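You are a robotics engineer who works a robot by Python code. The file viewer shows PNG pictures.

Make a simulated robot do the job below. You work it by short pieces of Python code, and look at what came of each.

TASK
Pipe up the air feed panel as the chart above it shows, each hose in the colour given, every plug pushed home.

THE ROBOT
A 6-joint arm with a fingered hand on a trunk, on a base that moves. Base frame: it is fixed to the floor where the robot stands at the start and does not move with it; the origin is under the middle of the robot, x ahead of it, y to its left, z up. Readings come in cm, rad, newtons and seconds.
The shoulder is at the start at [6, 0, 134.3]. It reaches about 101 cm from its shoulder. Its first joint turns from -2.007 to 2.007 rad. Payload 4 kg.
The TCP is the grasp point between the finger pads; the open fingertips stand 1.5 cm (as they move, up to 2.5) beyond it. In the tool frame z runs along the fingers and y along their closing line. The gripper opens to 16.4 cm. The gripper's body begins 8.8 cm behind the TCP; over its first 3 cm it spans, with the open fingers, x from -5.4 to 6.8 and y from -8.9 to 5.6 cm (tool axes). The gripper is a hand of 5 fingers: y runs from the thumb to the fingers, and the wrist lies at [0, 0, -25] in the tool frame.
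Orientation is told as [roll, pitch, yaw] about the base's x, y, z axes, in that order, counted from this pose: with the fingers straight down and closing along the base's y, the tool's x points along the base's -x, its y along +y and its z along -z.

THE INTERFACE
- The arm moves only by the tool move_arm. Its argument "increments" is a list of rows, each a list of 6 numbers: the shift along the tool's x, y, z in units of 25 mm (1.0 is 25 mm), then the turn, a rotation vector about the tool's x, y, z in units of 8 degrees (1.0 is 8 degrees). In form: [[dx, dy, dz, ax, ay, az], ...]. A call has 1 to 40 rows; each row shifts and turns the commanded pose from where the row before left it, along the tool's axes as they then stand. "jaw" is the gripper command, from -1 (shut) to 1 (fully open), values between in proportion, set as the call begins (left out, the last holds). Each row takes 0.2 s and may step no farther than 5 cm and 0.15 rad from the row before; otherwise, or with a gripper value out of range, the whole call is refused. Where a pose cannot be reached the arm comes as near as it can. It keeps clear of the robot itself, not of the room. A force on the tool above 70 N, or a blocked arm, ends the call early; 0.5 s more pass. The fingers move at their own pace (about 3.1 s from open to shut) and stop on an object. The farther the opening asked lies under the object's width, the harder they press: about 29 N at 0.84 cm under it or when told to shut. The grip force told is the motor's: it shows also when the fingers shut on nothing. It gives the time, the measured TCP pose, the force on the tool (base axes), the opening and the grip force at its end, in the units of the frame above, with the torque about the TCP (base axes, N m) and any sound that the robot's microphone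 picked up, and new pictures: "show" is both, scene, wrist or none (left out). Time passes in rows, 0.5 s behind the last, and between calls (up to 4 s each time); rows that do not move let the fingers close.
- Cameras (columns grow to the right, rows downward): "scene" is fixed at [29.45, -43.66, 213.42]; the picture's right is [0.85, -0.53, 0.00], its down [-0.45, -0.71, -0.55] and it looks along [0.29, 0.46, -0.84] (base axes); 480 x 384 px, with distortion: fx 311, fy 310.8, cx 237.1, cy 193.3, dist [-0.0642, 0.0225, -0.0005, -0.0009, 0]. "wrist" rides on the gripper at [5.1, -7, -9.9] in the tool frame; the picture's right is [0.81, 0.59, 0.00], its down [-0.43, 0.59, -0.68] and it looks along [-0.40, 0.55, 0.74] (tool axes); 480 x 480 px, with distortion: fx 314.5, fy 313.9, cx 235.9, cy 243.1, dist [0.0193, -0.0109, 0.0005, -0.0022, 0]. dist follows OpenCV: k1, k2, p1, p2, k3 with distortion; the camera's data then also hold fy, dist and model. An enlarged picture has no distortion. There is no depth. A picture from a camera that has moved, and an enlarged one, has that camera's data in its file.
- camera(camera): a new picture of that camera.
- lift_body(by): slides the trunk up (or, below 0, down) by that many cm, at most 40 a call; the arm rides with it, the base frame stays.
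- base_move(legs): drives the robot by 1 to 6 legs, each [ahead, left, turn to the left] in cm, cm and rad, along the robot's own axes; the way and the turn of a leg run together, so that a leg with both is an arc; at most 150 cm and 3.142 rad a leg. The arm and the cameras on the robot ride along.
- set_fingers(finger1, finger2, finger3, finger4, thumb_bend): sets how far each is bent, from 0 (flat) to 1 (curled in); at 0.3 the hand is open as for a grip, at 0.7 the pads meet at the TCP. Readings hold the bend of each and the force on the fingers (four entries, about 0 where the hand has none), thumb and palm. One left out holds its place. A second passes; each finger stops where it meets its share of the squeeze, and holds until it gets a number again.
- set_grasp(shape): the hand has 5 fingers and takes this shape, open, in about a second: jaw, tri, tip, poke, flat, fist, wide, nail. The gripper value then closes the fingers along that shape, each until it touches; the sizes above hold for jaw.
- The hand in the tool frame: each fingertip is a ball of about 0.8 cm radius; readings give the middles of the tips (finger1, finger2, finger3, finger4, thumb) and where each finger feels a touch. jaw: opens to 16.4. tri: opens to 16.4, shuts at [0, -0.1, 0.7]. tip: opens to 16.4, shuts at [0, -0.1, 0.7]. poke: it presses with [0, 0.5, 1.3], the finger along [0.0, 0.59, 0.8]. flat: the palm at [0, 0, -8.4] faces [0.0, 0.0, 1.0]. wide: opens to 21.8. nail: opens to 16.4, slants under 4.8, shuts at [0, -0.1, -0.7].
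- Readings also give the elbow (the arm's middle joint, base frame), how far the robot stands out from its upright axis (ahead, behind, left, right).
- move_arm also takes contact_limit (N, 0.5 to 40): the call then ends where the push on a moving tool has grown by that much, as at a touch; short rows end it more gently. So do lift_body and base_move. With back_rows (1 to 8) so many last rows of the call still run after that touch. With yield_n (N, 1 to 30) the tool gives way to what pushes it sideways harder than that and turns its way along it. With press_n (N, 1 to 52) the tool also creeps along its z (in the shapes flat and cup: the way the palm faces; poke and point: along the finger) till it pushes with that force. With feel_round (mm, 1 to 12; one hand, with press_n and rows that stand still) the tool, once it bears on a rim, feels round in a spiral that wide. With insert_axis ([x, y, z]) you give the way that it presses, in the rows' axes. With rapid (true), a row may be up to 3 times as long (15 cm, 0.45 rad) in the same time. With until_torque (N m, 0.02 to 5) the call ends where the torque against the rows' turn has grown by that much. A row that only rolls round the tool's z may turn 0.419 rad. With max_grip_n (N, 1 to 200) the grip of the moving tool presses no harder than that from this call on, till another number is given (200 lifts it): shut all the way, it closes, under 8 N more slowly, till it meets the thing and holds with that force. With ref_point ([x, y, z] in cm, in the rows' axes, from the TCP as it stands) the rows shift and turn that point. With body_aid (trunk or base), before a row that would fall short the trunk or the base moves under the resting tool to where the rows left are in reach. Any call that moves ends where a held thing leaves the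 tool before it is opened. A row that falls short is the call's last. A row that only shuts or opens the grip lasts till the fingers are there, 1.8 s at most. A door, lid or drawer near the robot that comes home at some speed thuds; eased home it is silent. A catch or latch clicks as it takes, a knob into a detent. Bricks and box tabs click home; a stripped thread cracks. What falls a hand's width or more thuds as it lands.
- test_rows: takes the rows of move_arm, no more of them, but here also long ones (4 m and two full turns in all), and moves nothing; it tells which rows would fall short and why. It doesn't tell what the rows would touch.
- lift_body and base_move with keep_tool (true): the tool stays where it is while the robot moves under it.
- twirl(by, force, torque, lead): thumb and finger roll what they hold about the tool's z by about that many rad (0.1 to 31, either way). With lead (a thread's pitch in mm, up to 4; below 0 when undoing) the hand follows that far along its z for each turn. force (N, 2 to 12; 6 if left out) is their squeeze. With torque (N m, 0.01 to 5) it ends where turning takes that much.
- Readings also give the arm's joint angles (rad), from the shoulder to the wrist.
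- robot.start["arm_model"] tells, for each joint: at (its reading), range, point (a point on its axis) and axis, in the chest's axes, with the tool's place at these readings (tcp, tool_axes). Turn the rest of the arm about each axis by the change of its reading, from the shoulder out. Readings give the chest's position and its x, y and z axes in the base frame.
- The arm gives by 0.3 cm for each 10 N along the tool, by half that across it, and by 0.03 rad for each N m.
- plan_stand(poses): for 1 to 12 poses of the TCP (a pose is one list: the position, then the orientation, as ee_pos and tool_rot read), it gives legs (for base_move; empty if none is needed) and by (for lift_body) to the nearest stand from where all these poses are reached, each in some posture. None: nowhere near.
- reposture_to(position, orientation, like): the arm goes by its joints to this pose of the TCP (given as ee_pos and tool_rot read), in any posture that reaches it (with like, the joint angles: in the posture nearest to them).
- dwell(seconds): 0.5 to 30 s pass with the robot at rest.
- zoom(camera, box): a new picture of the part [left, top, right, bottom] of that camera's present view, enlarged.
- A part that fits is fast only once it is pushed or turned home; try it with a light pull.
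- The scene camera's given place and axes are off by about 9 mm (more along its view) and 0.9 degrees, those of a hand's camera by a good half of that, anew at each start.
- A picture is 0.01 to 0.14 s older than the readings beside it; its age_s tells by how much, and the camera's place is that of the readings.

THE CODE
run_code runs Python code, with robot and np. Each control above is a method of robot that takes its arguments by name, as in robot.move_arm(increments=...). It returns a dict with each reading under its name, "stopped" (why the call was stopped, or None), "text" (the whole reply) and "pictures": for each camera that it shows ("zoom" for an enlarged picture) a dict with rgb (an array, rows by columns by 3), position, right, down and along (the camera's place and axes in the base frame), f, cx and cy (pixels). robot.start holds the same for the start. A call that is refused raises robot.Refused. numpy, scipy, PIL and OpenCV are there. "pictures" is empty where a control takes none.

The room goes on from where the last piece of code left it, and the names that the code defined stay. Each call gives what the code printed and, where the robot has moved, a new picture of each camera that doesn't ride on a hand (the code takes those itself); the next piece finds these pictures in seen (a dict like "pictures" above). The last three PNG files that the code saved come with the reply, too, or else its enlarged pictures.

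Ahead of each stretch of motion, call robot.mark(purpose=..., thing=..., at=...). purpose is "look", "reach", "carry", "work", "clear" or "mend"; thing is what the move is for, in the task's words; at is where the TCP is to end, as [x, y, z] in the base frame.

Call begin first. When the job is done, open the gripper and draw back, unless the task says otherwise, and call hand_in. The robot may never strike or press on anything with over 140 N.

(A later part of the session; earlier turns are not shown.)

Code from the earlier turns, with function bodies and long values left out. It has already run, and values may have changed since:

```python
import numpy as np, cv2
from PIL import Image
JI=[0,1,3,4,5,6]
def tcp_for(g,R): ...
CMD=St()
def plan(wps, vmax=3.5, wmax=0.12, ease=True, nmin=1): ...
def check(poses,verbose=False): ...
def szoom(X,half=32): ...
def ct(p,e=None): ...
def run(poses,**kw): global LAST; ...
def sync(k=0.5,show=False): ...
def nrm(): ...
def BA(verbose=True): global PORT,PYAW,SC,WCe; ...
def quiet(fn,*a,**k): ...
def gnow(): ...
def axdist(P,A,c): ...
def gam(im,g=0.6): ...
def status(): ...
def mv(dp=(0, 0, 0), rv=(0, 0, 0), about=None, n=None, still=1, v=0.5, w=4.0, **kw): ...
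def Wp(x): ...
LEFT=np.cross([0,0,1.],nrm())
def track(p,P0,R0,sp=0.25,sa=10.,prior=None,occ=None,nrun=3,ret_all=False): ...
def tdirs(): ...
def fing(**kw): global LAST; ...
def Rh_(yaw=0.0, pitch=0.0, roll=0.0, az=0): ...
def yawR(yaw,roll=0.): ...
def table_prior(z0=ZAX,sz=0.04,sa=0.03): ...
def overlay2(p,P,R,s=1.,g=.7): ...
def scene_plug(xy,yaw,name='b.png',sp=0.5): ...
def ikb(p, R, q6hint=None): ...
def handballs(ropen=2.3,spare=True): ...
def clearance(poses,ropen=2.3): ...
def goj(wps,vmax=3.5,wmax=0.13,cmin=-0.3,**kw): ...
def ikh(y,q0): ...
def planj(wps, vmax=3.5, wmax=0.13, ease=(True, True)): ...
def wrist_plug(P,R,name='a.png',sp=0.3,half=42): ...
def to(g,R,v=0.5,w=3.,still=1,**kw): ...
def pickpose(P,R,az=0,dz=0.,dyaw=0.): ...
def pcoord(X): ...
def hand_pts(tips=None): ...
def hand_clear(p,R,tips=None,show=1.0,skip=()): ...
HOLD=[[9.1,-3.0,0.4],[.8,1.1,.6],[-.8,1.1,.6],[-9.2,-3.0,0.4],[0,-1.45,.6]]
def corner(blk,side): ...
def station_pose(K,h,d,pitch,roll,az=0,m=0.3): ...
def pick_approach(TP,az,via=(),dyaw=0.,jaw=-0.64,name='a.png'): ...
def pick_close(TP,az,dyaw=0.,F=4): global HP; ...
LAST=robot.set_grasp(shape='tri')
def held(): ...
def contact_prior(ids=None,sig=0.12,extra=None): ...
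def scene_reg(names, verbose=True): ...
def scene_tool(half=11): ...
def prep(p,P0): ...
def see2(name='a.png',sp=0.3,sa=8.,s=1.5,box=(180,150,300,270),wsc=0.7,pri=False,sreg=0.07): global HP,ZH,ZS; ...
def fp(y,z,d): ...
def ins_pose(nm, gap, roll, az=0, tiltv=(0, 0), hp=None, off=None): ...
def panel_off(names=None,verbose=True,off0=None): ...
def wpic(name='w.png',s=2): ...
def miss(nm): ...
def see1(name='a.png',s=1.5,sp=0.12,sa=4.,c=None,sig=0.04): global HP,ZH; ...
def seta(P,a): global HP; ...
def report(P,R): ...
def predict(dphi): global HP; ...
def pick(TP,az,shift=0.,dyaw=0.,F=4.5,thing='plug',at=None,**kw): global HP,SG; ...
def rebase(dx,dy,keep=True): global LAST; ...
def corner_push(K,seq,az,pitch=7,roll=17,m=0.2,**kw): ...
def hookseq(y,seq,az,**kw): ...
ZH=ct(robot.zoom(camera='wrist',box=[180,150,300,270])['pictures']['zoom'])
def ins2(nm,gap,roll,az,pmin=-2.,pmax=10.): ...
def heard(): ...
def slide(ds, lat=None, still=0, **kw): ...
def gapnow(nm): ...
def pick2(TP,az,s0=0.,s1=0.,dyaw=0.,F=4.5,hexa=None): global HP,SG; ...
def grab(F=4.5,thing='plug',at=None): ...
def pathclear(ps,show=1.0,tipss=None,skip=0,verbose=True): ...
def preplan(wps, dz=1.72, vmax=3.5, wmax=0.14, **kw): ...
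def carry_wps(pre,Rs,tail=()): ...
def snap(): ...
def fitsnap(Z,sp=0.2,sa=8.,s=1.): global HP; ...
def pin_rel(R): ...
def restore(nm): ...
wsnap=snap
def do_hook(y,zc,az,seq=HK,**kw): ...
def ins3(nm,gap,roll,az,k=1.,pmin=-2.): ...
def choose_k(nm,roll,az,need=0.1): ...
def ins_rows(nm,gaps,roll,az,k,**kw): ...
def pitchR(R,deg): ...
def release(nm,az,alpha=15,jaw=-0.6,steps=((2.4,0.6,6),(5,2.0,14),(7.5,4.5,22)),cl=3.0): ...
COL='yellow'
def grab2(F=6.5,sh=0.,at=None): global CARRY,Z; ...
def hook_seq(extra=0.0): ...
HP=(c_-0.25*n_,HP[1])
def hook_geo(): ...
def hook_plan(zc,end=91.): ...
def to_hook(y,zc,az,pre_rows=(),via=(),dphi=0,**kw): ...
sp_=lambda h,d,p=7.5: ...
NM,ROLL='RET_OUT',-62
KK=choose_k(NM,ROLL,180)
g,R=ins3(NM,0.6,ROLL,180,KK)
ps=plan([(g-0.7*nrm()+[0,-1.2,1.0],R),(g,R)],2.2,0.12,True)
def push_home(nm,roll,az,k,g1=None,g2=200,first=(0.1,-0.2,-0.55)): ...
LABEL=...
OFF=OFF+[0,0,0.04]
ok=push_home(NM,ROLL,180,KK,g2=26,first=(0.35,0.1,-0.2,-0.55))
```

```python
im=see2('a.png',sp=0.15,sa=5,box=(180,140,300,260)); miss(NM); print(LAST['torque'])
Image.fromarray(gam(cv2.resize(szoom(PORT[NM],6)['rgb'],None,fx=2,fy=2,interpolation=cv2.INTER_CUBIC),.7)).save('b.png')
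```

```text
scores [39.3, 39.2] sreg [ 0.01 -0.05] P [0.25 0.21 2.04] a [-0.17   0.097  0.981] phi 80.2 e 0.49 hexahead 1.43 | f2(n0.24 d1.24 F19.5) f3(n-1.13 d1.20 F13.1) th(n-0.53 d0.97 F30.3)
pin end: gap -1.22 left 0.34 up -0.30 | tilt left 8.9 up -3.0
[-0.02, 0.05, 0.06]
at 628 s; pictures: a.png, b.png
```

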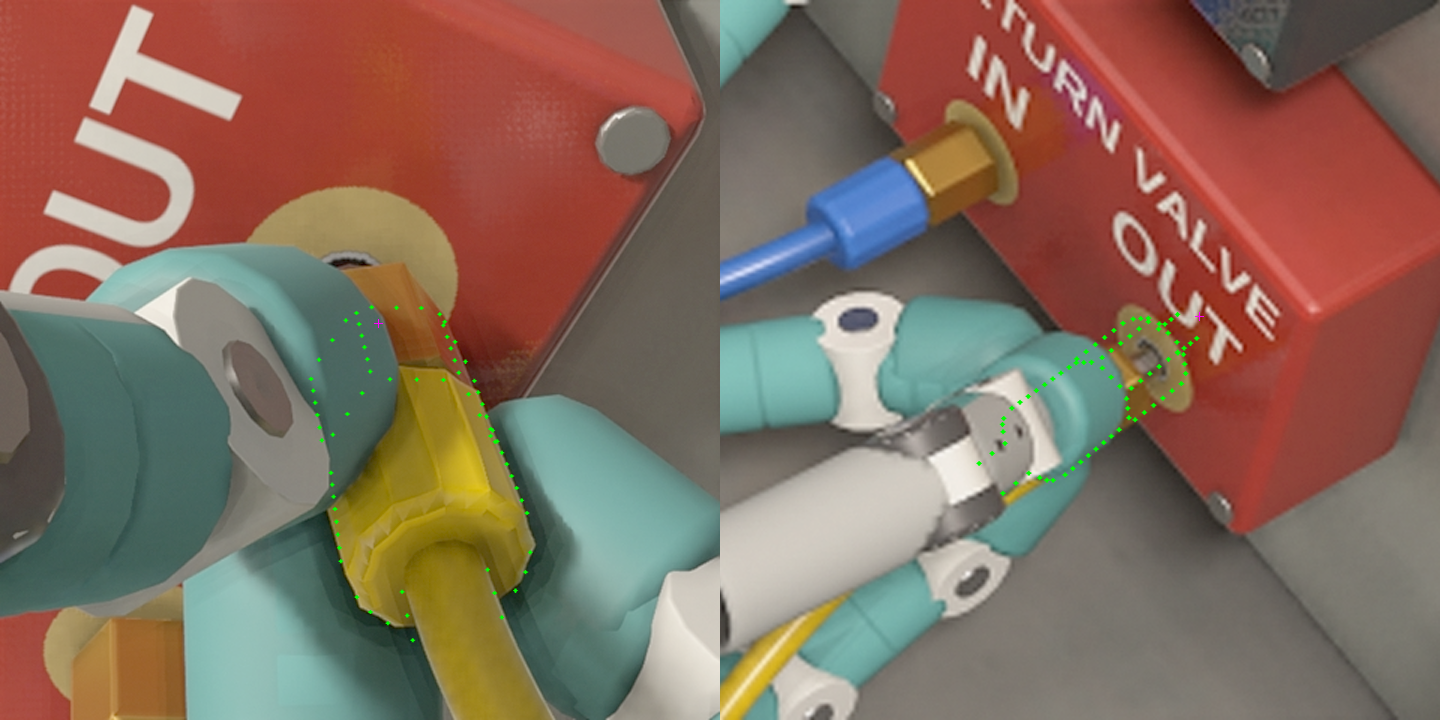

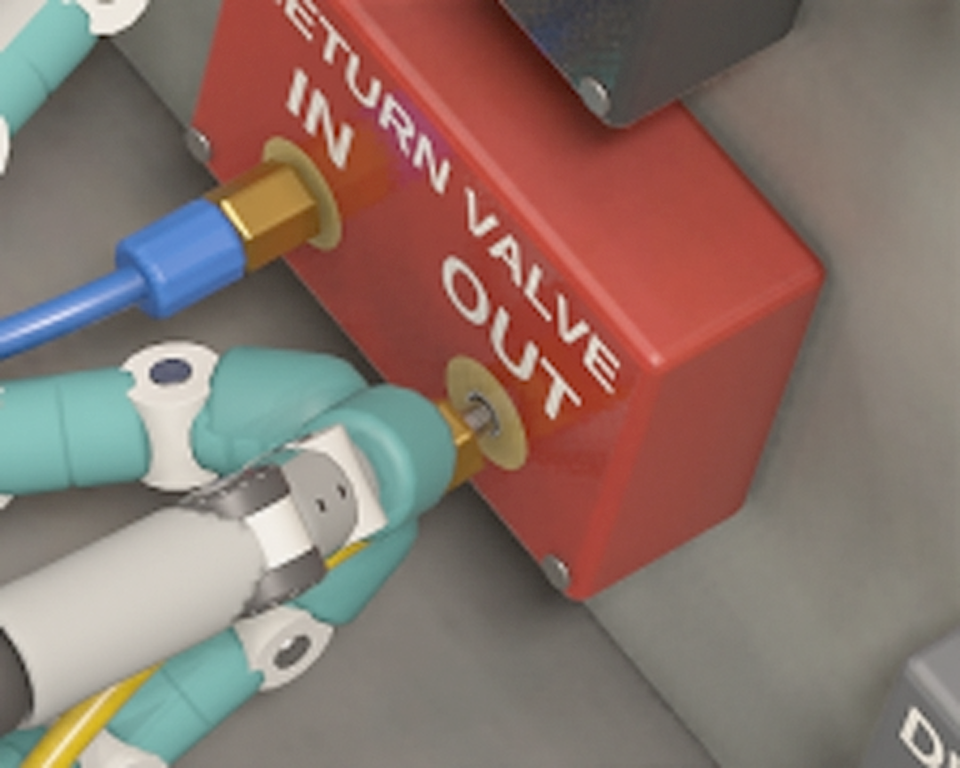

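```python
slide([-0.45,-0.8],max_grip_n=18)
tipW=PORT[NM]+OFF+0.2*nrm()
mv([0,0,0],[-4,-2,-6.5],about=tipW,n=2,still=0); tdirs()
seta((0.2,0.0,2.25),(-0.16,0.0,0.98)); im=see2('a.png',sp=0.15,sa=5,box=(180,140,300,260)); miss(NM); print(hand_clear(CMD.p-OFF,CMD.R))
```

```text
t 629.0 tcp [88.03  5.46 93.8 ] F [-9.5 -2.6  0.2] ff [0.0, 15.2, 9.1, 0.0, 20.4] w 0.88  
t 629.8 tcp [88.09  5.78 93.67] F [-9.6 -1.8  1.4] ff [0.1, 13.4, 7.9, 0.0, 18.4] w 0.85  
    f2 [0.72 1.3  0.73]>[-0.27 -0.54 -0.05] | f3 [-0.6   0.42  0.37]>[ 0.48 -0.16  0.11] | th [ 0.04 -0.95  0.53]>[0.07 0.52 0.07]
scores [50.2, 50.2] sreg [-0.04  0.02] P [ 0.36 -0.22  2.05] a [-0.156 -0.022  0.988] phi 81.0 e 0.54 hexahead 1.45 | f2(n0.15 d1.50 F13.4) f3(n-1.21 d1.35 F7.9) th(n-0.55 d0.94 F18.4)
pin end: gap -0.44 left -0.05 up 0.14 | tilt left -1.3 up 4.4
{'f3-plug RET_IN': 0.14, 'f4-RETURN': 0.8, 'f2-RETURN': 1.0}
at 630 s; pictures: scene, a.png
```

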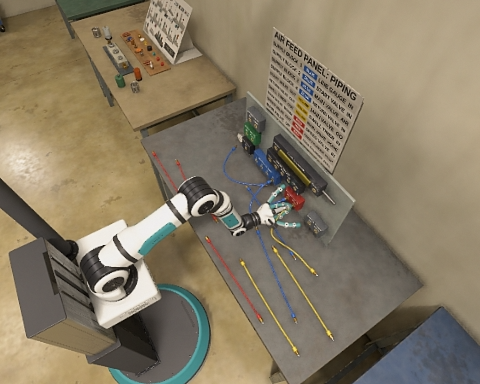

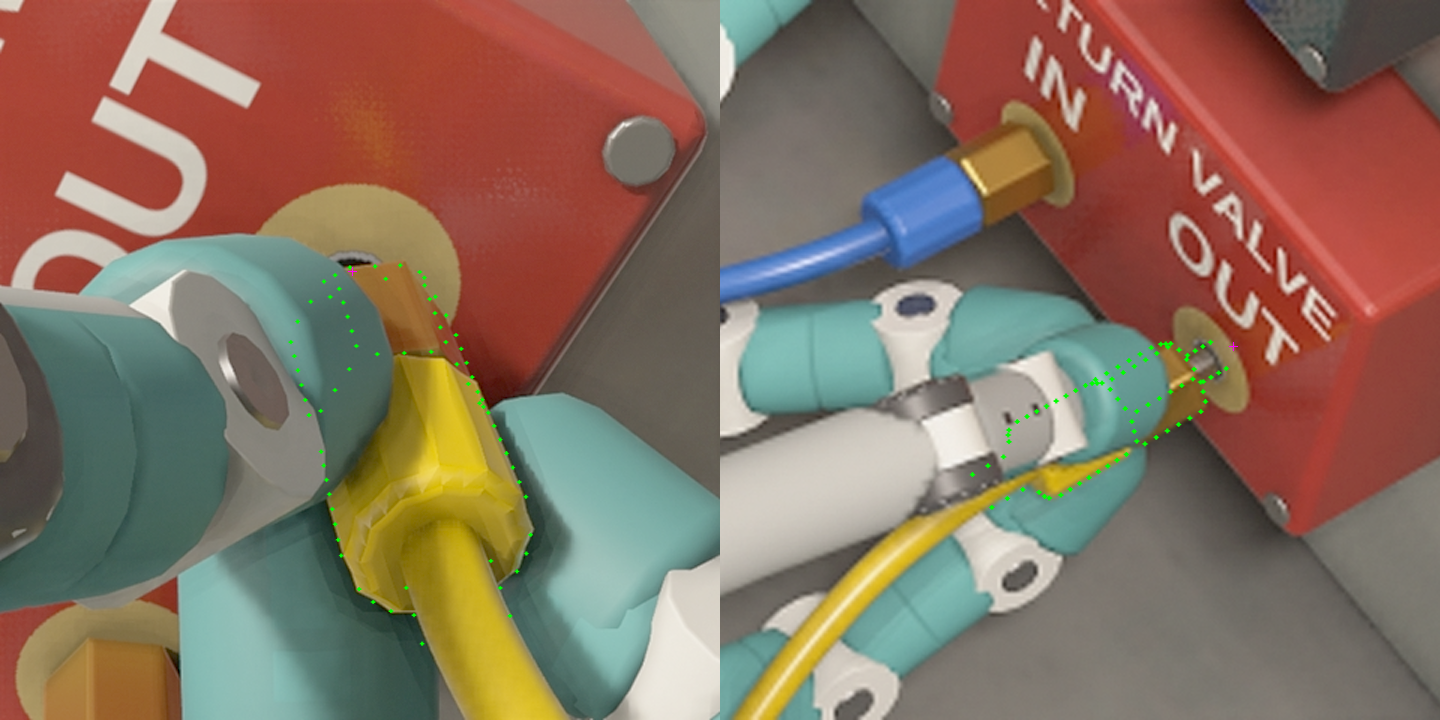

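```python
mv([0,0,0],[0,3,0.5],about=tipW,n=1,still=0,max_grip_n=26)
ok=False
for i in range(5):
    slide([0.2,0.4] if i==0 else [0.25]); 
    if heard(): ok=True; break
    if -LAST['wrist_force'][0]>25: break
tdirs(); im=see2('a.png',sp=0.15,sa=5,box=(180,140,300,260)); miss(NM)
```

```text
t 630.5 tcp [88.09  5.76 93.81] F [-8.9 -1.5 -0.6] ff [0.1, 18.4, 10.8, 0.0, 23.5] w 0.84  
t 631.2 tcp [88.49  5.76 93.81] F [-15.7  -2.1   0.6] ff [0.0, 18.5, 11.7, 0.1, 26.3] w 0.86  
t 631.4 tcp [88.74  5.76 93.81] F [-18.6  -1.    0.9] ff [0.0, 18.9, 12.4, 0.0, 27.0] w 0.87  
t 632.0 tcp [88.99  5.77 93.81] F [-22.2   0.3   2.6] ff [0.0, 19.4, 11.8, 0.1, 28.8] w 0.9  
t 632.6 tcp [89.24  5.77 93.81] F [-7.8  4.4  1.3] ff [0.0, 0.1, 3.5, 0.1, 0.0] w 0.86  
t 633.0 tcp [89.49  5.77 93.81] F [-11.5   5.3   1.3] ff [0.0, 0.0, 4.0, 0.1, 0.0] w 0.86  
    f2 [0.18 0.97 0.43]>None | f3 [-0.6   0.06  0.14]>[-2.08  1.8  -2.23] | th [ 0.   -0.45  0.27]>None
scores [39.5, 28.3] sreg [0.04 0.08] P [0.82 0.95 1.63] a [-0.229  0.401  0.887] phi 75.5 e 1.23 hexahead 1.36 | f2(n-0.92 d1.01 F0.0) f3(n-1.74 d1.78 F4.0) th(n-1.13 d1.41 F0.0)
pin end: gap -1.29 left 0.33 up -1.45 | tilt left 13.7 up -18.7
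at 633 s; pictures: scene, a.png
```

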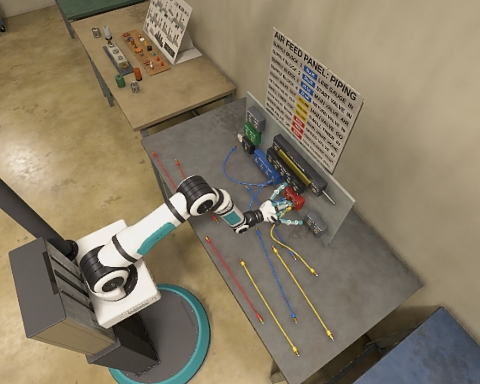

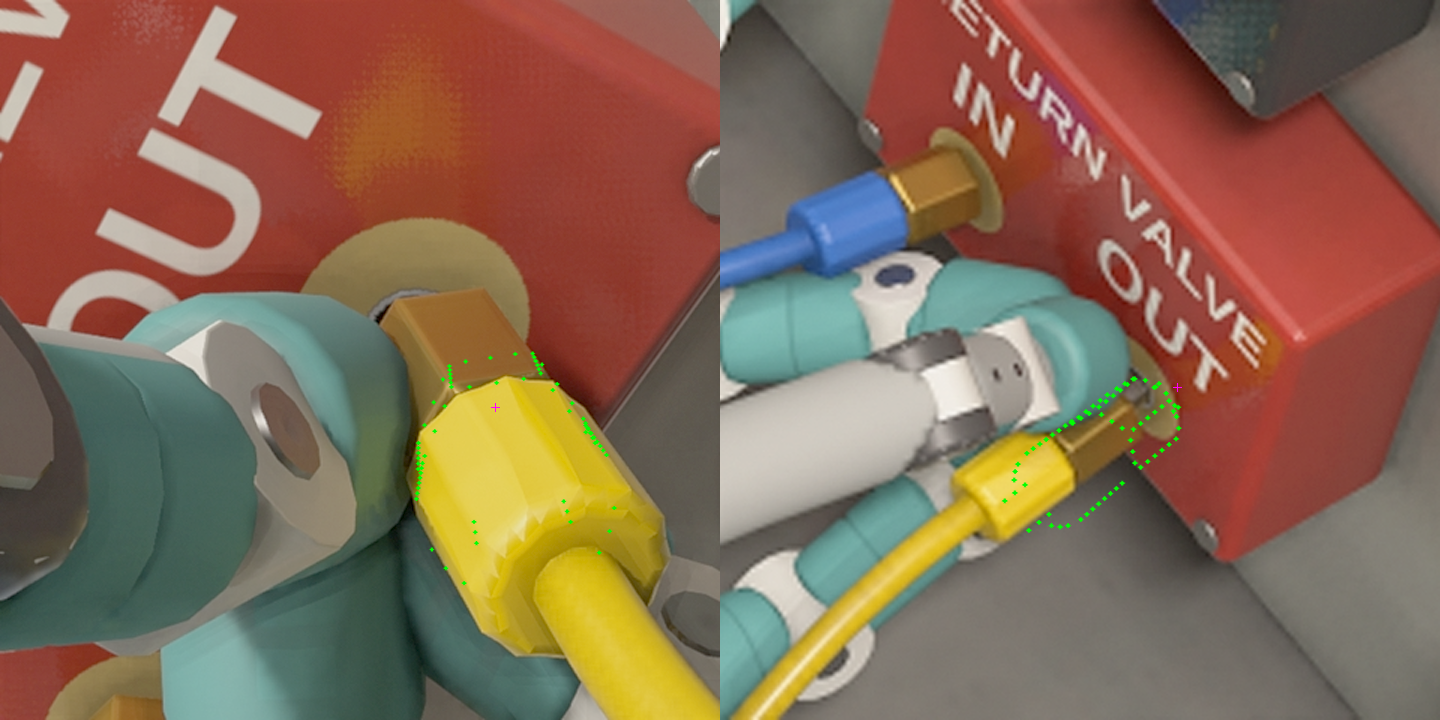

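```python
robot.mark(purpose='mend',thing='yellow hose plug hanging in RETURN VALVE OUT',at=list(map(float,CMD.p-1.4*nrm())))
slide([-0.6,-1.1,-1.45],max_grip_n=6); tdirs(); sync(0.5); OFF=panel_off()
def hang_guess(nm,dep=0.45,tl=5,tu=6):
    aw=nrm()+np.radians(tl)*LEFT+np.radians(tu)*np.array([0,0,1.]); aw/=np.linalg.norm(aw); Pw=PORT[nm]+OFF-(1-dep)*aw
    seta(CMD.R.T@(Pw-CMD.p),CMD.R.T@aw)
hang_guess(NM); print(HP[0]); im=see2('a.png',sp=0.15,sa=6,box=(200,140,320,260)); miss(NM)
```

```text
t 634.1 tcp [88.04  5.76 93.81] F [0.9 4.5 0.4] ff [0.0, 0.1, 0.0, 0.0, 0.1] w 0.58  
    f2 [0.2  0.95 0.63]>None | f3 [-0.64  0.27  0.23]>None | th [-0.01 -0.61  0.36]>None
RET_OUT [-0.1  -0.21  0.06] 46% => off [-0.02 -0.17  0.04] sd [0.18 0.1  0.1 ]
[0.63  0.006 1.989]
scores [64.2, 64.2] sreg [ 0.01 -0.02] P [0.91 0.68 1.78] a [-0.243  0.387  0.889] phi 74.7 e 1.35 hexahead 1.25 | f2(n-0.99 d1.16 F0.1) f3(n-1.90 d1.90 F0.0) th(n-1.26 d1.47 F0.1)
pin end: gap -0.13 left 0.25 up -1.08 | tilt left 14.1 up -17.6
at 634 s; pictures: scene, a.png
```

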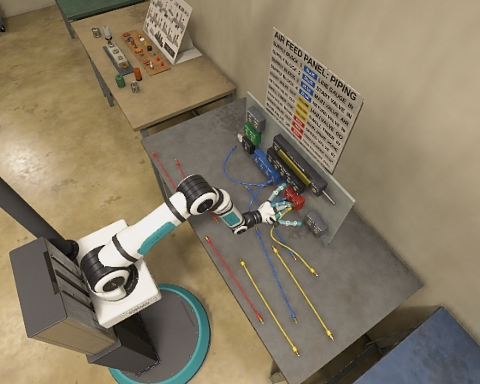

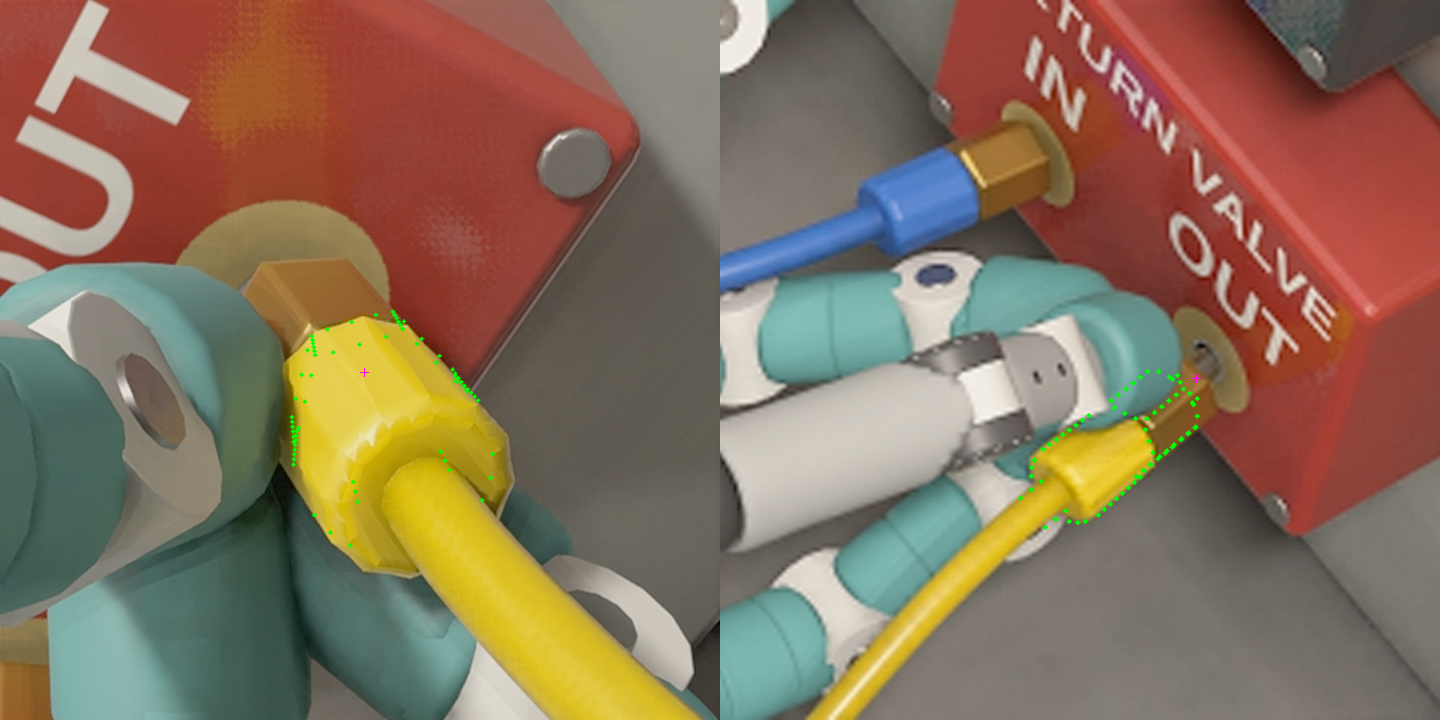

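```python
ROLL=-66; Rt=Rh_(roll=ROLL,pitch=0.5,az=180); gt=PORT[NM]+OFF-1.75*nrm()
TIPO=[[11.3,-3.66,-1.03],[1.2,1.6,0.65],[-1.2,1.6,0.65],[-11.3,-3.6,-0.9],[0,-2.05,0.62]]
print((gt-gnow()).round(2),hand_clear(tcp_for(gt,Rt)-OFF,Rt,TIPO),hand_clear(tcp_for(gt+0.6*nrm(),Rt)-OFF,Rt,HOLD))
g1=gnow()+0.25*(gt-gnow())
to(g1,Rt,v=0.3,w=4,still=1,jaw=-0.7); tdirs()
to(gt,Rt,v=0.25,still=0); tdirs()
hang_guess(NM,0.45,0,2); im=see2('a.png',sp=0.15,sa=6,box=(180,140,300,260)); miss(NM)
```

```text
[ 0.06 -0.64 -0.46] {'f3-plug RET_IN': 0.77, 'f3-RETURN': 0.9, 'th-RETURN': 0.91, 'f2-RETURN': 0.93} {'th-RETURN': 0.33, 'f3-RETURN': 0.35, 'f2-RETURN': 0.36, 'f1-DWELL': 0.55, 'f3-plug RET_IN': 0.76}
t 635.2 tcp [88.15  5.58 93.75] F [ 0.4 -0.1 -0.1] ff [0.0, 0.0, 0.0, 0.0, 0.0] w 2.65  
    f2 [1.26 1.72 0.61]>None | f3 [-1.23  1.86  0.65]>None | th [ 0.02 -2.    0.76]>None
t 636.2 tcp [88.19  5.1  93.4 ] F [-0.3  0.1 -0.1] ff [0.0, 0.0, 0.1, 0.1, 0.1] w 2.58  
    f2 [1.25 1.7  0.61]>None | f3 [-1.2   1.56  0.56]>None | th [ 0.02 -2.    0.76]>None
scores [44.5, 44.5] sreg [ 0.04 -0.02] P [-0.28  0.17  1.78] a [-0.267  0.381  0.885] phi 73.2 e 0.03 hexahead 1.19 | f2(n1.13 d2.30 F0.0) f3(n-1.23 d2.04 F0.1) th(n-0.01 d1.60 F0.1)
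pin end: gap -0.29 left 0.80 up -0.48 | tilt left 22.9 up -14.2
at 636 s; pictures: scene, a.png
```

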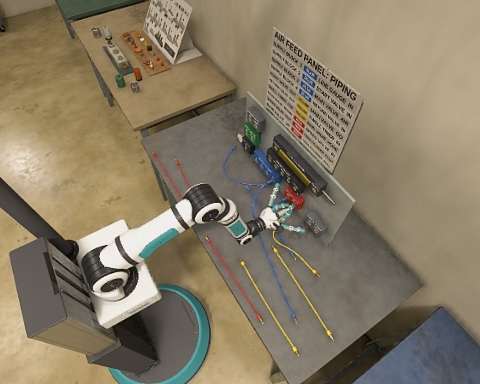

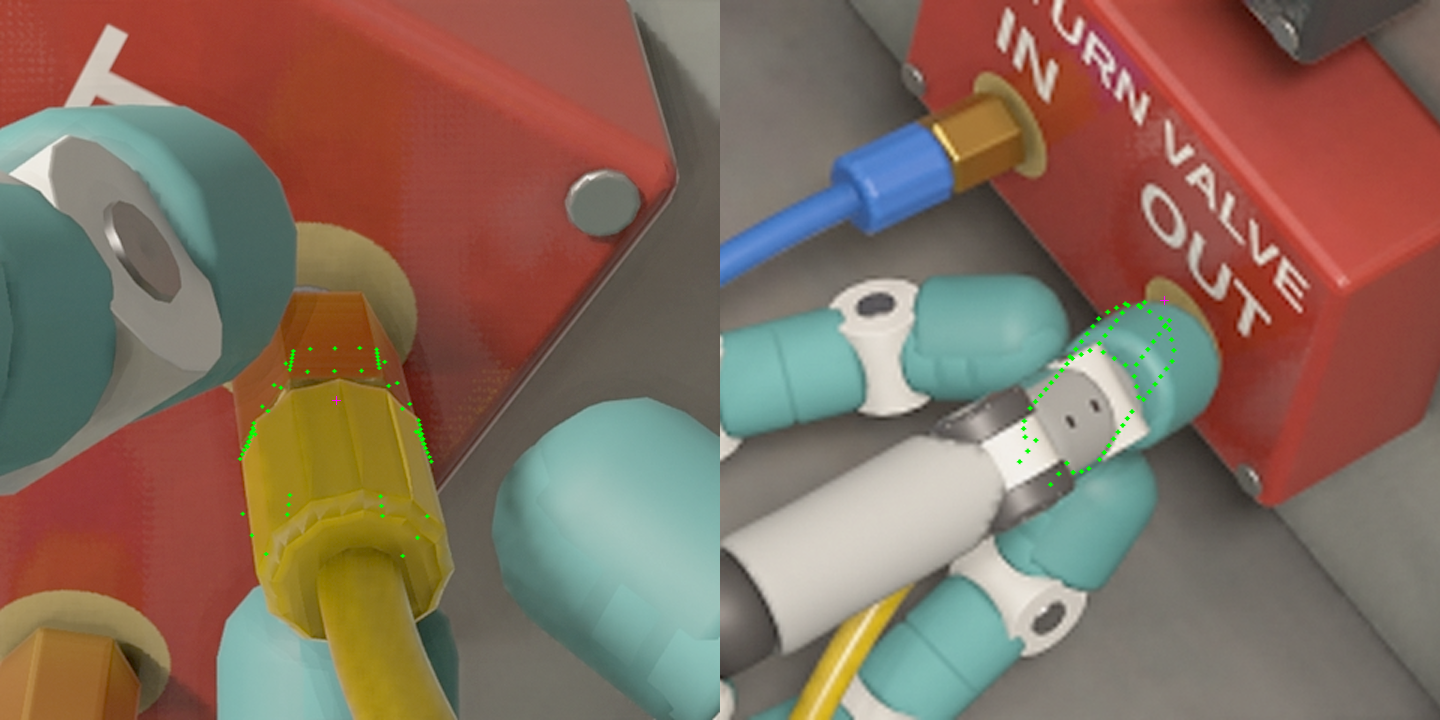

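```python
robot.mark(purpose='work',thing='yellow hose plug into RETURN VALVE OUT',at=list(map(float,PORT[NM]-1.8*nrm())))
slide([-0.3],still=3,jaw=-1,max_grip_n=200); tdirs()
ok=False
for i in range(6):
    slide([0.3,0.6,0.85] if i==0 else [0.25]); 
    if heard(): ok=True; break
    if -LAST['wrist_force'][0]>30: break
tdirs(); Image.fromarray(np.hstack([gam(wsnap()['rgb'],.6)[:384],gam(szoom(PORT[NM],8)['rgb'],.7)])).save('a.png')
```

```text
t 637.4 tcp [87.89  5.1  93.4 ] F [0.1 0.4 0.5] ff [0.0, 4.9, 5.9, 0.1, 8.9] w 0.99  
    f2 [0.67 1.02 0.65]>[-0.28 -0.38 -0.04] | f3 [-0.55  0.86  0.71]>[ 0.24 -0.4  -0.03] | th [ 0.   -1.32  0.64]>[0.1  0.49 0.  ]
t 638.5 tcp [88.74  5.11 93.4 ] F [-13.4   0.2   3.7] ff [0.1, 18.7, 19.4, 0.0, 33.6] w 1.03  
t 639.0 tcp [88.99  5.11 93.4 ] F [-20.    1.8   4.7] ff [0.0, 19.1, 20.5, 0.0, 35.4] w 1.03  
t 639.4 tcp [89.24  5.11 93.4 ] F [-24.2  -0.5   4.4] ff [0.0, 19.4, 20.9, 0.0, 37.1] w 1.04  
t 639.8 tcp [89.49  5.11 93.4 ] F [-28.2  -0.8   3.9] ff [0.0, 20.3, 22.0, 0.0, 38.8] w 1.08  
t 640.3 tcp [89.74  5.12 93.4 ] F [-30.3  -0.3   3.8] ff [0.0, 20.9, 23.0, 0.0, 40.0] w 1.07  
    f2 [0.6  0.97 0.47]>[-0.11 -0.39  0.04] | f3 [-0.61  0.8   0.51]>[ 0.44 -0.3   0.03] | th [ 0.   -1.16  0.48]>[0.07 0.45 0.09]
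at 640 s; pictures: scene, a.png
```

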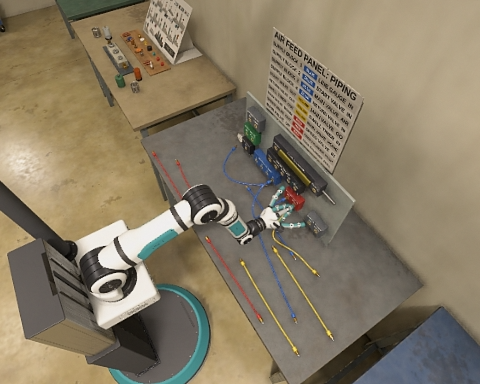

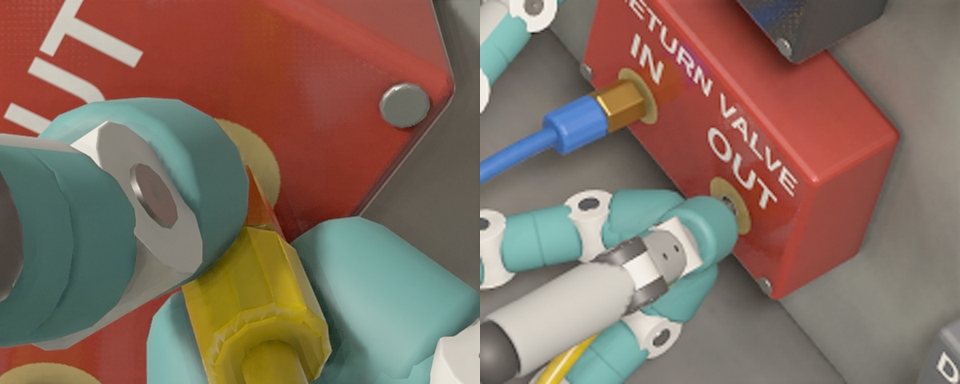

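```python
slide([-0.6,-1.2,-1.55],lat=[0,0,0.12]); tdirs()
def seeax(c=(0,-0.15,0.52),sig=0.1,sa=4.,s=1.5,name='a.png',sp=0.15,box=(180,140,300,260)):
    # wrist fit with the axis held near the middle of the fingertips and near its last direction
    global HP,ZH
    a0=HP[1][:,0].copy(); c=np.array(c); ZH=ct(robot.zoom(camera='wrist',box=list(box))['pictures']['zoom'])
    rs=track(ZH,HP[0],HP[1],sp,sa,lambda P,R:0.5*(axdist(P,R[:,:,0],c)[0]/sig)**2+0.5*(np.linalg.norm(R[:,:,0]-a0,axis=1)/np.radians(sa*0.6))**2,ret_all=True)
    print('scores',[round(r[0],1) for r in rs],end=' '); HP=(rs[0][1],rs[0][2]); report(*HP); im=overlay2(ZH,*HP,s,.6)
    if name: Image.fromarray(im).save(name)
    return im
seta((0,-0.15,1.55),(-0.08,0,1)); im=seeax(); miss(NM)
Image.fromarray(gam(cv2.resize(szoom(PORT[NM],6)['rgb'],None,fx=1.5,fy=1.5,interpolation=cv2.INTER_CUBIC),.7)).save('b.png')
```

```text
t 641.1 tcp [88.19  5.1  93.52] F [-3.5  1.6  2.4] ff [0.0, 18.9, 19.3, 0.0, 30.4] w 1.07  
    f2 [0.59 1.05 0.62]>[-0.09 -0.52 -0.18] | f3 [-0.61  0.8   0.51]>[ 0.48 -0.2  -0.02] | th [-0.03 -1.07  0.64]>[ 0.07  0.38 -0.08]
scores [22.5, 20.3, 18.2] P [ 0.1  -0.19  1.78] a [-0.127  0.025  0.992] phi 82.7 e 0.27 hexahead 1.15 | f2(n0.34 d1.32 F18.9) f3(n-0.86 d1.34 F19.3) th(n-0.27 d0.89 F30.4)
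pin end: gap -0.40 left 0.04 up 0.08 | tilt left 7.2 up 1.2
at 641 s; pictures: scene, a.png, b.png
```

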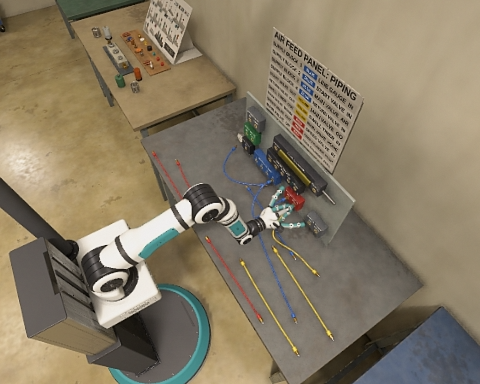

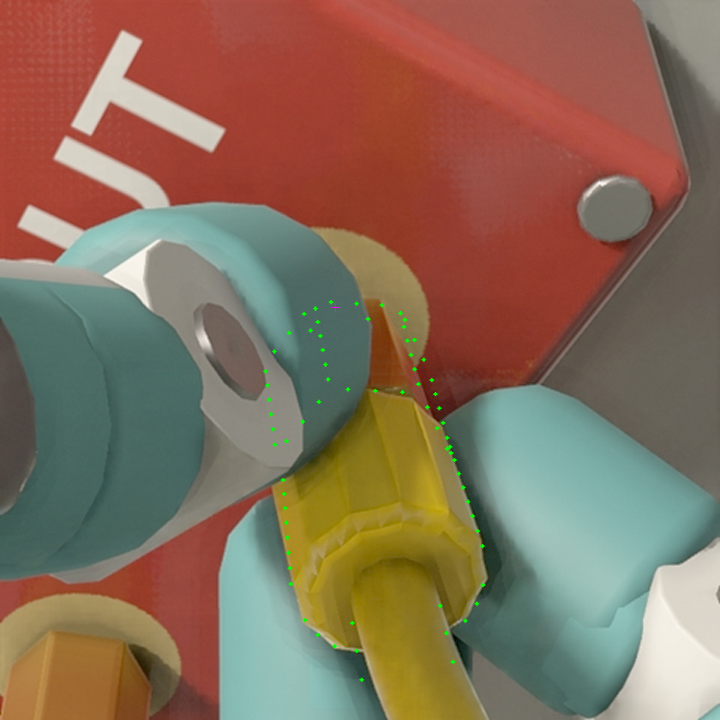

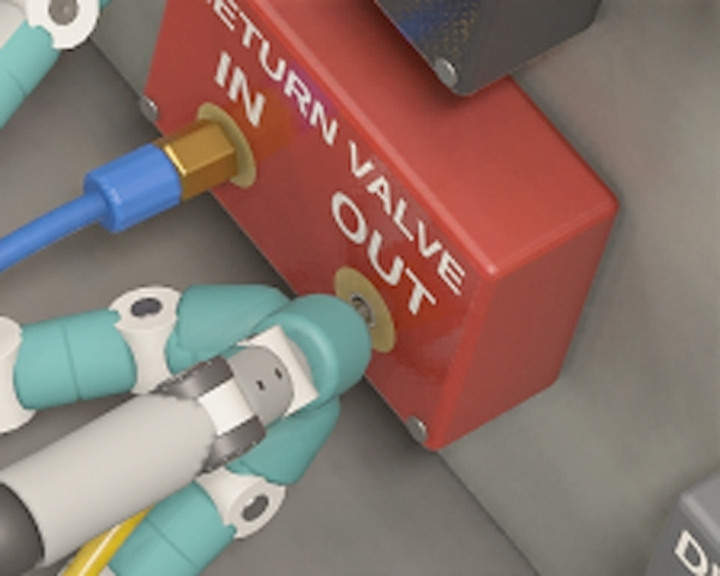

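```python
for d in (0.35,0.3,0.3,0.4): slide([-d])
tdirs(); sync(0.5); OFF=panel_off(); im=seeax(); miss(NM)
Image.fromarray(gam(cv2.resize(szoom(PORT[NM],6)['rgb'],None,fx=1.5,fy=1.5,interpolation=cv2.INTER_CUBIC),.7)).save('b.png')
```

```text
t 641.5 tcp [87.84  5.09 93.52] F [4.6 0.6 0. ] ff [0.0, 17.9, 17.5, 0.0, 26.7] w 1.03  
t 642.1 tcp [87.54  5.09 93.52] F [0.2 0.  0.1] ff [0.0, 17.3, 15.9, 0.0, 24.7] w 1.03  
t 642.7 tcp [87.24  5.09 93.52] F [0.  0.7 0.4] ff [0.0, 13.6, 12.5, 0.1, 19.4] w 0.88  
t 643.3 tcp [86.84  5.08 93.52] F [-0.5  0.2 -0.4] ff [0.0, 13.5, 12.5, 0.0, 19.2] w 0.88  
    f2 [0.81 0.99 0.56]>[-0.33 -0.36  0.08] | f3 [-0.58  0.88  0.58]>[ 0.36 -0.35  0.03] | th [ 0.   -1.23  0.67]>[0.12 0.53 0.05]
RET_OUT [ 0.1  -0.01  0.17] 54% => off [ 0.01 -0.06  0.19] sd [0.18 0.12 0.09]
scores [22.3, 22.1, 22.0] P [ 0.04 -0.23  1.88] a [-0.159  0.028  0.987] phi 80.9 e 0.18 hexahead 1.24 | f2(n0.55 d1.38 F13.5) f3(n-0.82 d1.40 F12.5) th(n-0.23 d0.99 F19.2)
pin end: gap 0.97 left 0.02 up -0.03 | tilt left 9.0 up 1.7
at 643 s; pictures: scene, a.png, b.png
```

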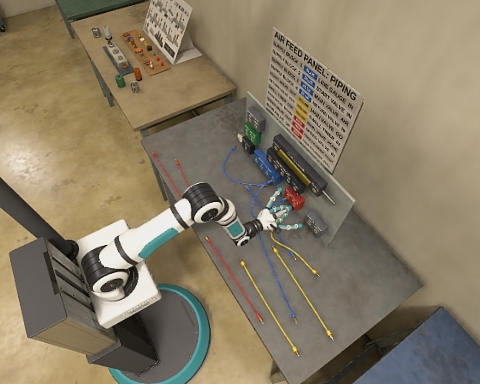

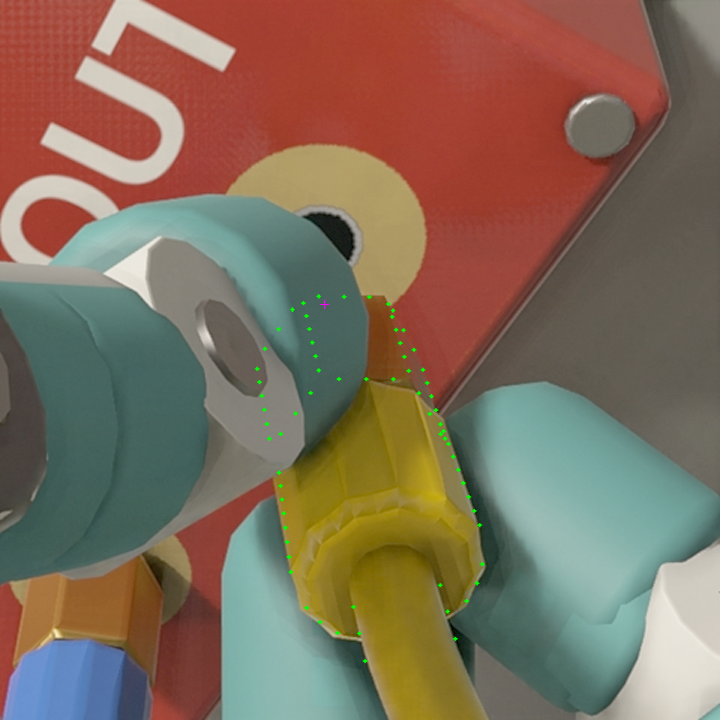

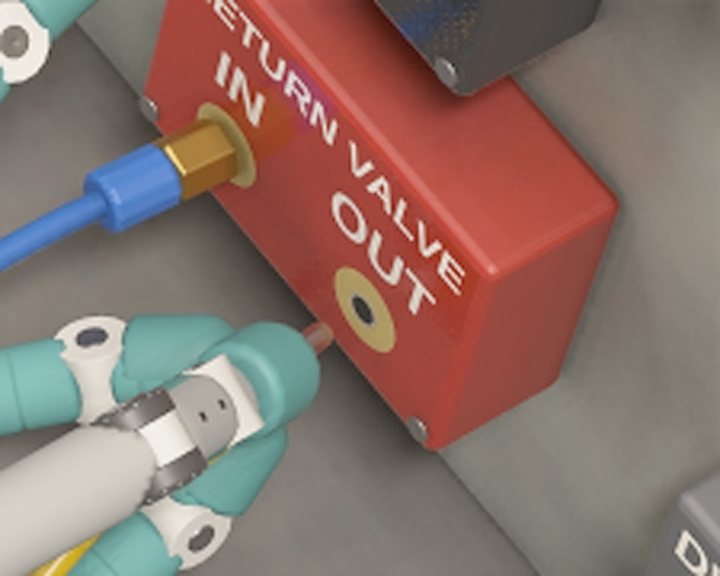

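```python
for roll in (-66,-72,-77):
    for k in (1,0.7):
        g,R=ins3(NM,-1.05,roll,180,k); print(roll,k,np.degrees(ikb(tcp_for(g,R),R,-2.7)[0][JI]).round(0),hand_clear(tcp_for(g,R)-OFF,R,None,0.8))
```

```text
-66 1 [  -5.   68.   93.   14.  -69. -161.] {'f4-RETURN': 0.26, 'f3-RETURN': 0.27, 'th-RETURN': 0.34, 'f3-plug RET_IN': 0.44, 'f2-RETURN': 0.51}
-66 0.7 [  -3.   68.   94.   10.  -70. -159.] {'f3-RETURN': 0.32, 'th-RETURN': 0.34, 'f4-RETURN': 0.34, 'f2-RETURN': 0.5, 'f3-plug RET_IN': 0.5}
-72 1 [  -5.   68.   93.   14.  -71. -167.] {'f4-RETURN': -0.25, 'f3-RETURN': 0.28, 'th-RETURN': 0.34, 'f2-RETURN': 0.51}
-72 0.7 [  -3.   69.   93.   10.  -71. -165.] {'f4-RETURN': -0.15, 'f3-RETURN': 0.32, 'th-RETURN': 0.34, 'f2-RETURN': 0.5}
-77 1 [  -5.   69.   92.   14.  -72. -172.] {'f4-RETURN': 0.08, 'f3-RETURN': 0.28, 'th-RETURN': 0.34, 'f2-RETURN': 0.51}
-77 0.7 [  -3.   69.   93.   10.  -72. -170.] {'f4-RETURN': 0.17, 'f3-RETURN': 0.32, 'th-RETURN': 0.34, 'f2-RETURN': 0.5}
at 643 s; pictures: none, as the robot has not moved
```

```python
KK=1; g,R=ins3(NM,0.3,ROLL,180,KK); to(g,R,v=0.4,w=4,still=0); sync(0.4)
OFF=panel_off(); im=seeax(name=None); miss(NM)
zs=szoom(PORT[NM]-nrm(),6); Image.fromarray(np.hstack([im,gam(cv2.resize(zs['rgb'],(900,720),interpolation=cv2.INTER_CUBIC),.7)])).save('a.png')
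```

```text
t 644.4 tcp [87.45  5.53 93.61] F [-0.5 -0.5  0.1] ff [0.1, 13.6, 12.4, 0.0, 19.3] w 0.88  
no rings seen
scores [23.7, 23.7, 23.7] P [ 0.02 -0.18  1.91] a [-0.165  0.036  0.986] phi 80.5 e 0.18 hexahead 1.28 | f2(n0.55 d1.34 F13.6) f3(n-0.81 d1.37 F12.4) th(n-0.23 d1.03 F19.3)
pin end: gap 0.30 left 0.04 up -0.07 | tilt left 0.5 up -0.2
at 644 s; pictures: scene, a.png
```

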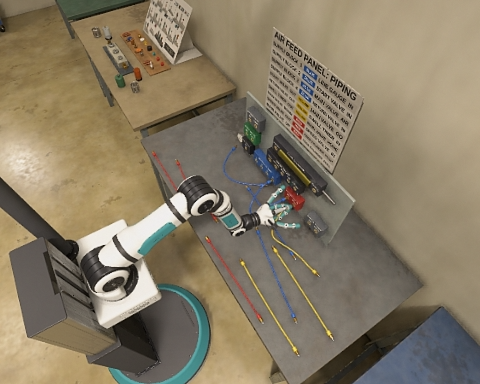

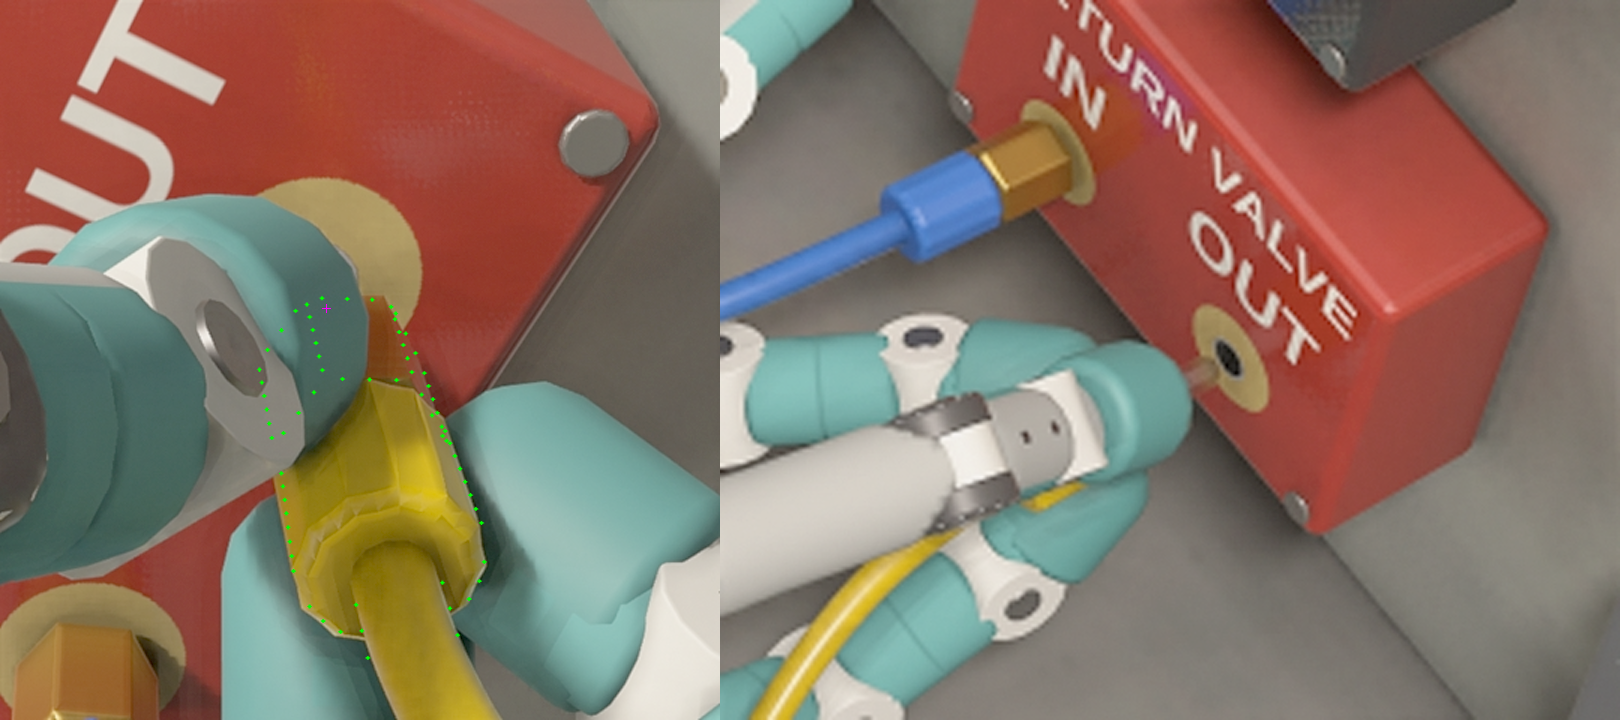

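```python
ok=False
for gp in ((0.,-0.3),(-0.6,),(-0.9,),(-1.2,),(-1.5,),(-1.75,)):
    ins_rows(NM,gp,ROLL,180,KK)
    if heard(): ok=True; break
    if -LAST['wrist_force'][0]>19: break
tdirs(); Image.fromarray(np.hstack([gam(wsnap()['rgb'],.6)[:384],gam(szoom(PORT[NM],8)['rgb'],.7)])).save('a.png')
```

```text
t 645.2 tcp [88.01  5.53 93.64] F [-3.2  0.1 -0.4] ff [0.0, 17.6, 16.6, 0.0, 24.9] w 0.93  
t 645.7 tcp [88.31  5.53 93.64] F [-6.4 -0.8 -0.9] ff [0.1, 19.6, 18.6, 0.0, 28.9] w 0.97  
t 646.2 tcp [88.61  5.54 93.64] F [-11.5  -0.9   1.4] ff [0.0, 20.2, 19.1, 0.1, 31.6] w 0.96  
t 646.8 tcp [88.91  5.54 93.64] F [-11.4  -0.6   0.9] ff [0.1, 20.3, 19.0, 0.0, 31.7] w 0.97  ['heard: snap']
    f2 [0.81 0.99 0.56]>[-0.27 -0.39 -0.05] | f3 [-0.47  0.8   0.55]>[ 0.26 -0.31 -0.06] | th [ 0.   -1.1   0.62]>[0.12 0.41 0.  ]
at 647 s; pictures: scene, a.png
```

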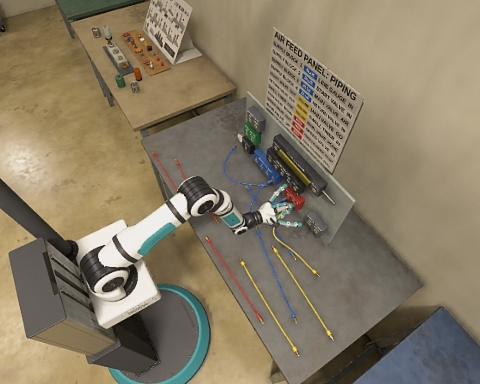

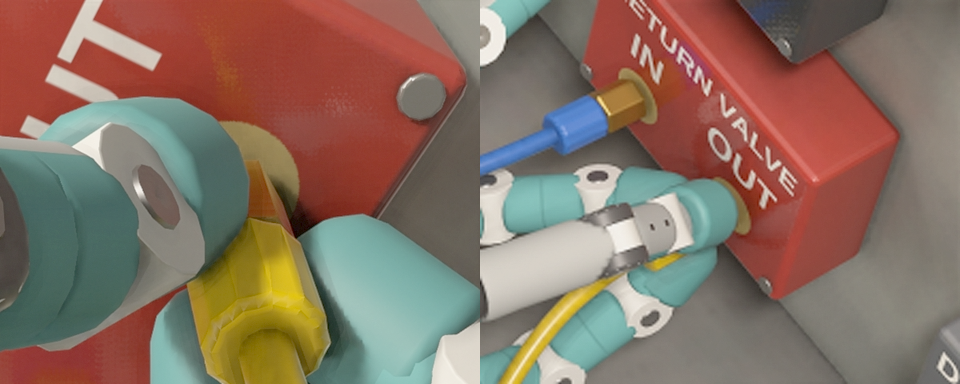

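```python
for gp in (-1.5,-1.75,-1.95):
    ins_rows(NM,(gp,),ROLL,180,KK)
    if -LAST['wrist_force'][0]>14: break
F0=-LAST['wrist_force'][0]; back=F0/19.+0.13; slide([-back/2,-back])
if LAST['wrist_force'][0]<2: slide([-0.12])
print(gapnow(NM)); Image.fromarray(np.hstack([gam(wsnap()['rgb'],.6)[:384],gam(szoom(PORT[NM],8)['rgb'],.7)])).save('a.png')
Image.fromarray(gam(cv2.resize(szoom(gnow()+[-7,0,-4],28)['rgb'],None,fx=2,fy=2),.8)).save('b.png')
```

```text
t 647.3 tcp [89.21  5.54 93.64] F [-14.3  -0.1   0.8] ff [0.0, 21.0, 19.8, 0.1, 32.2] w 1.0  
t 648.2 tcp [88.33  5.53 93.64] F [ 3.  -0.4 -1.3] ff [0.1, 16.3, 15.0, 0.0, 21.8] w 0.94  
-0.6173674802107266
at 648 s; pictures: scene, a.png, b.png
```

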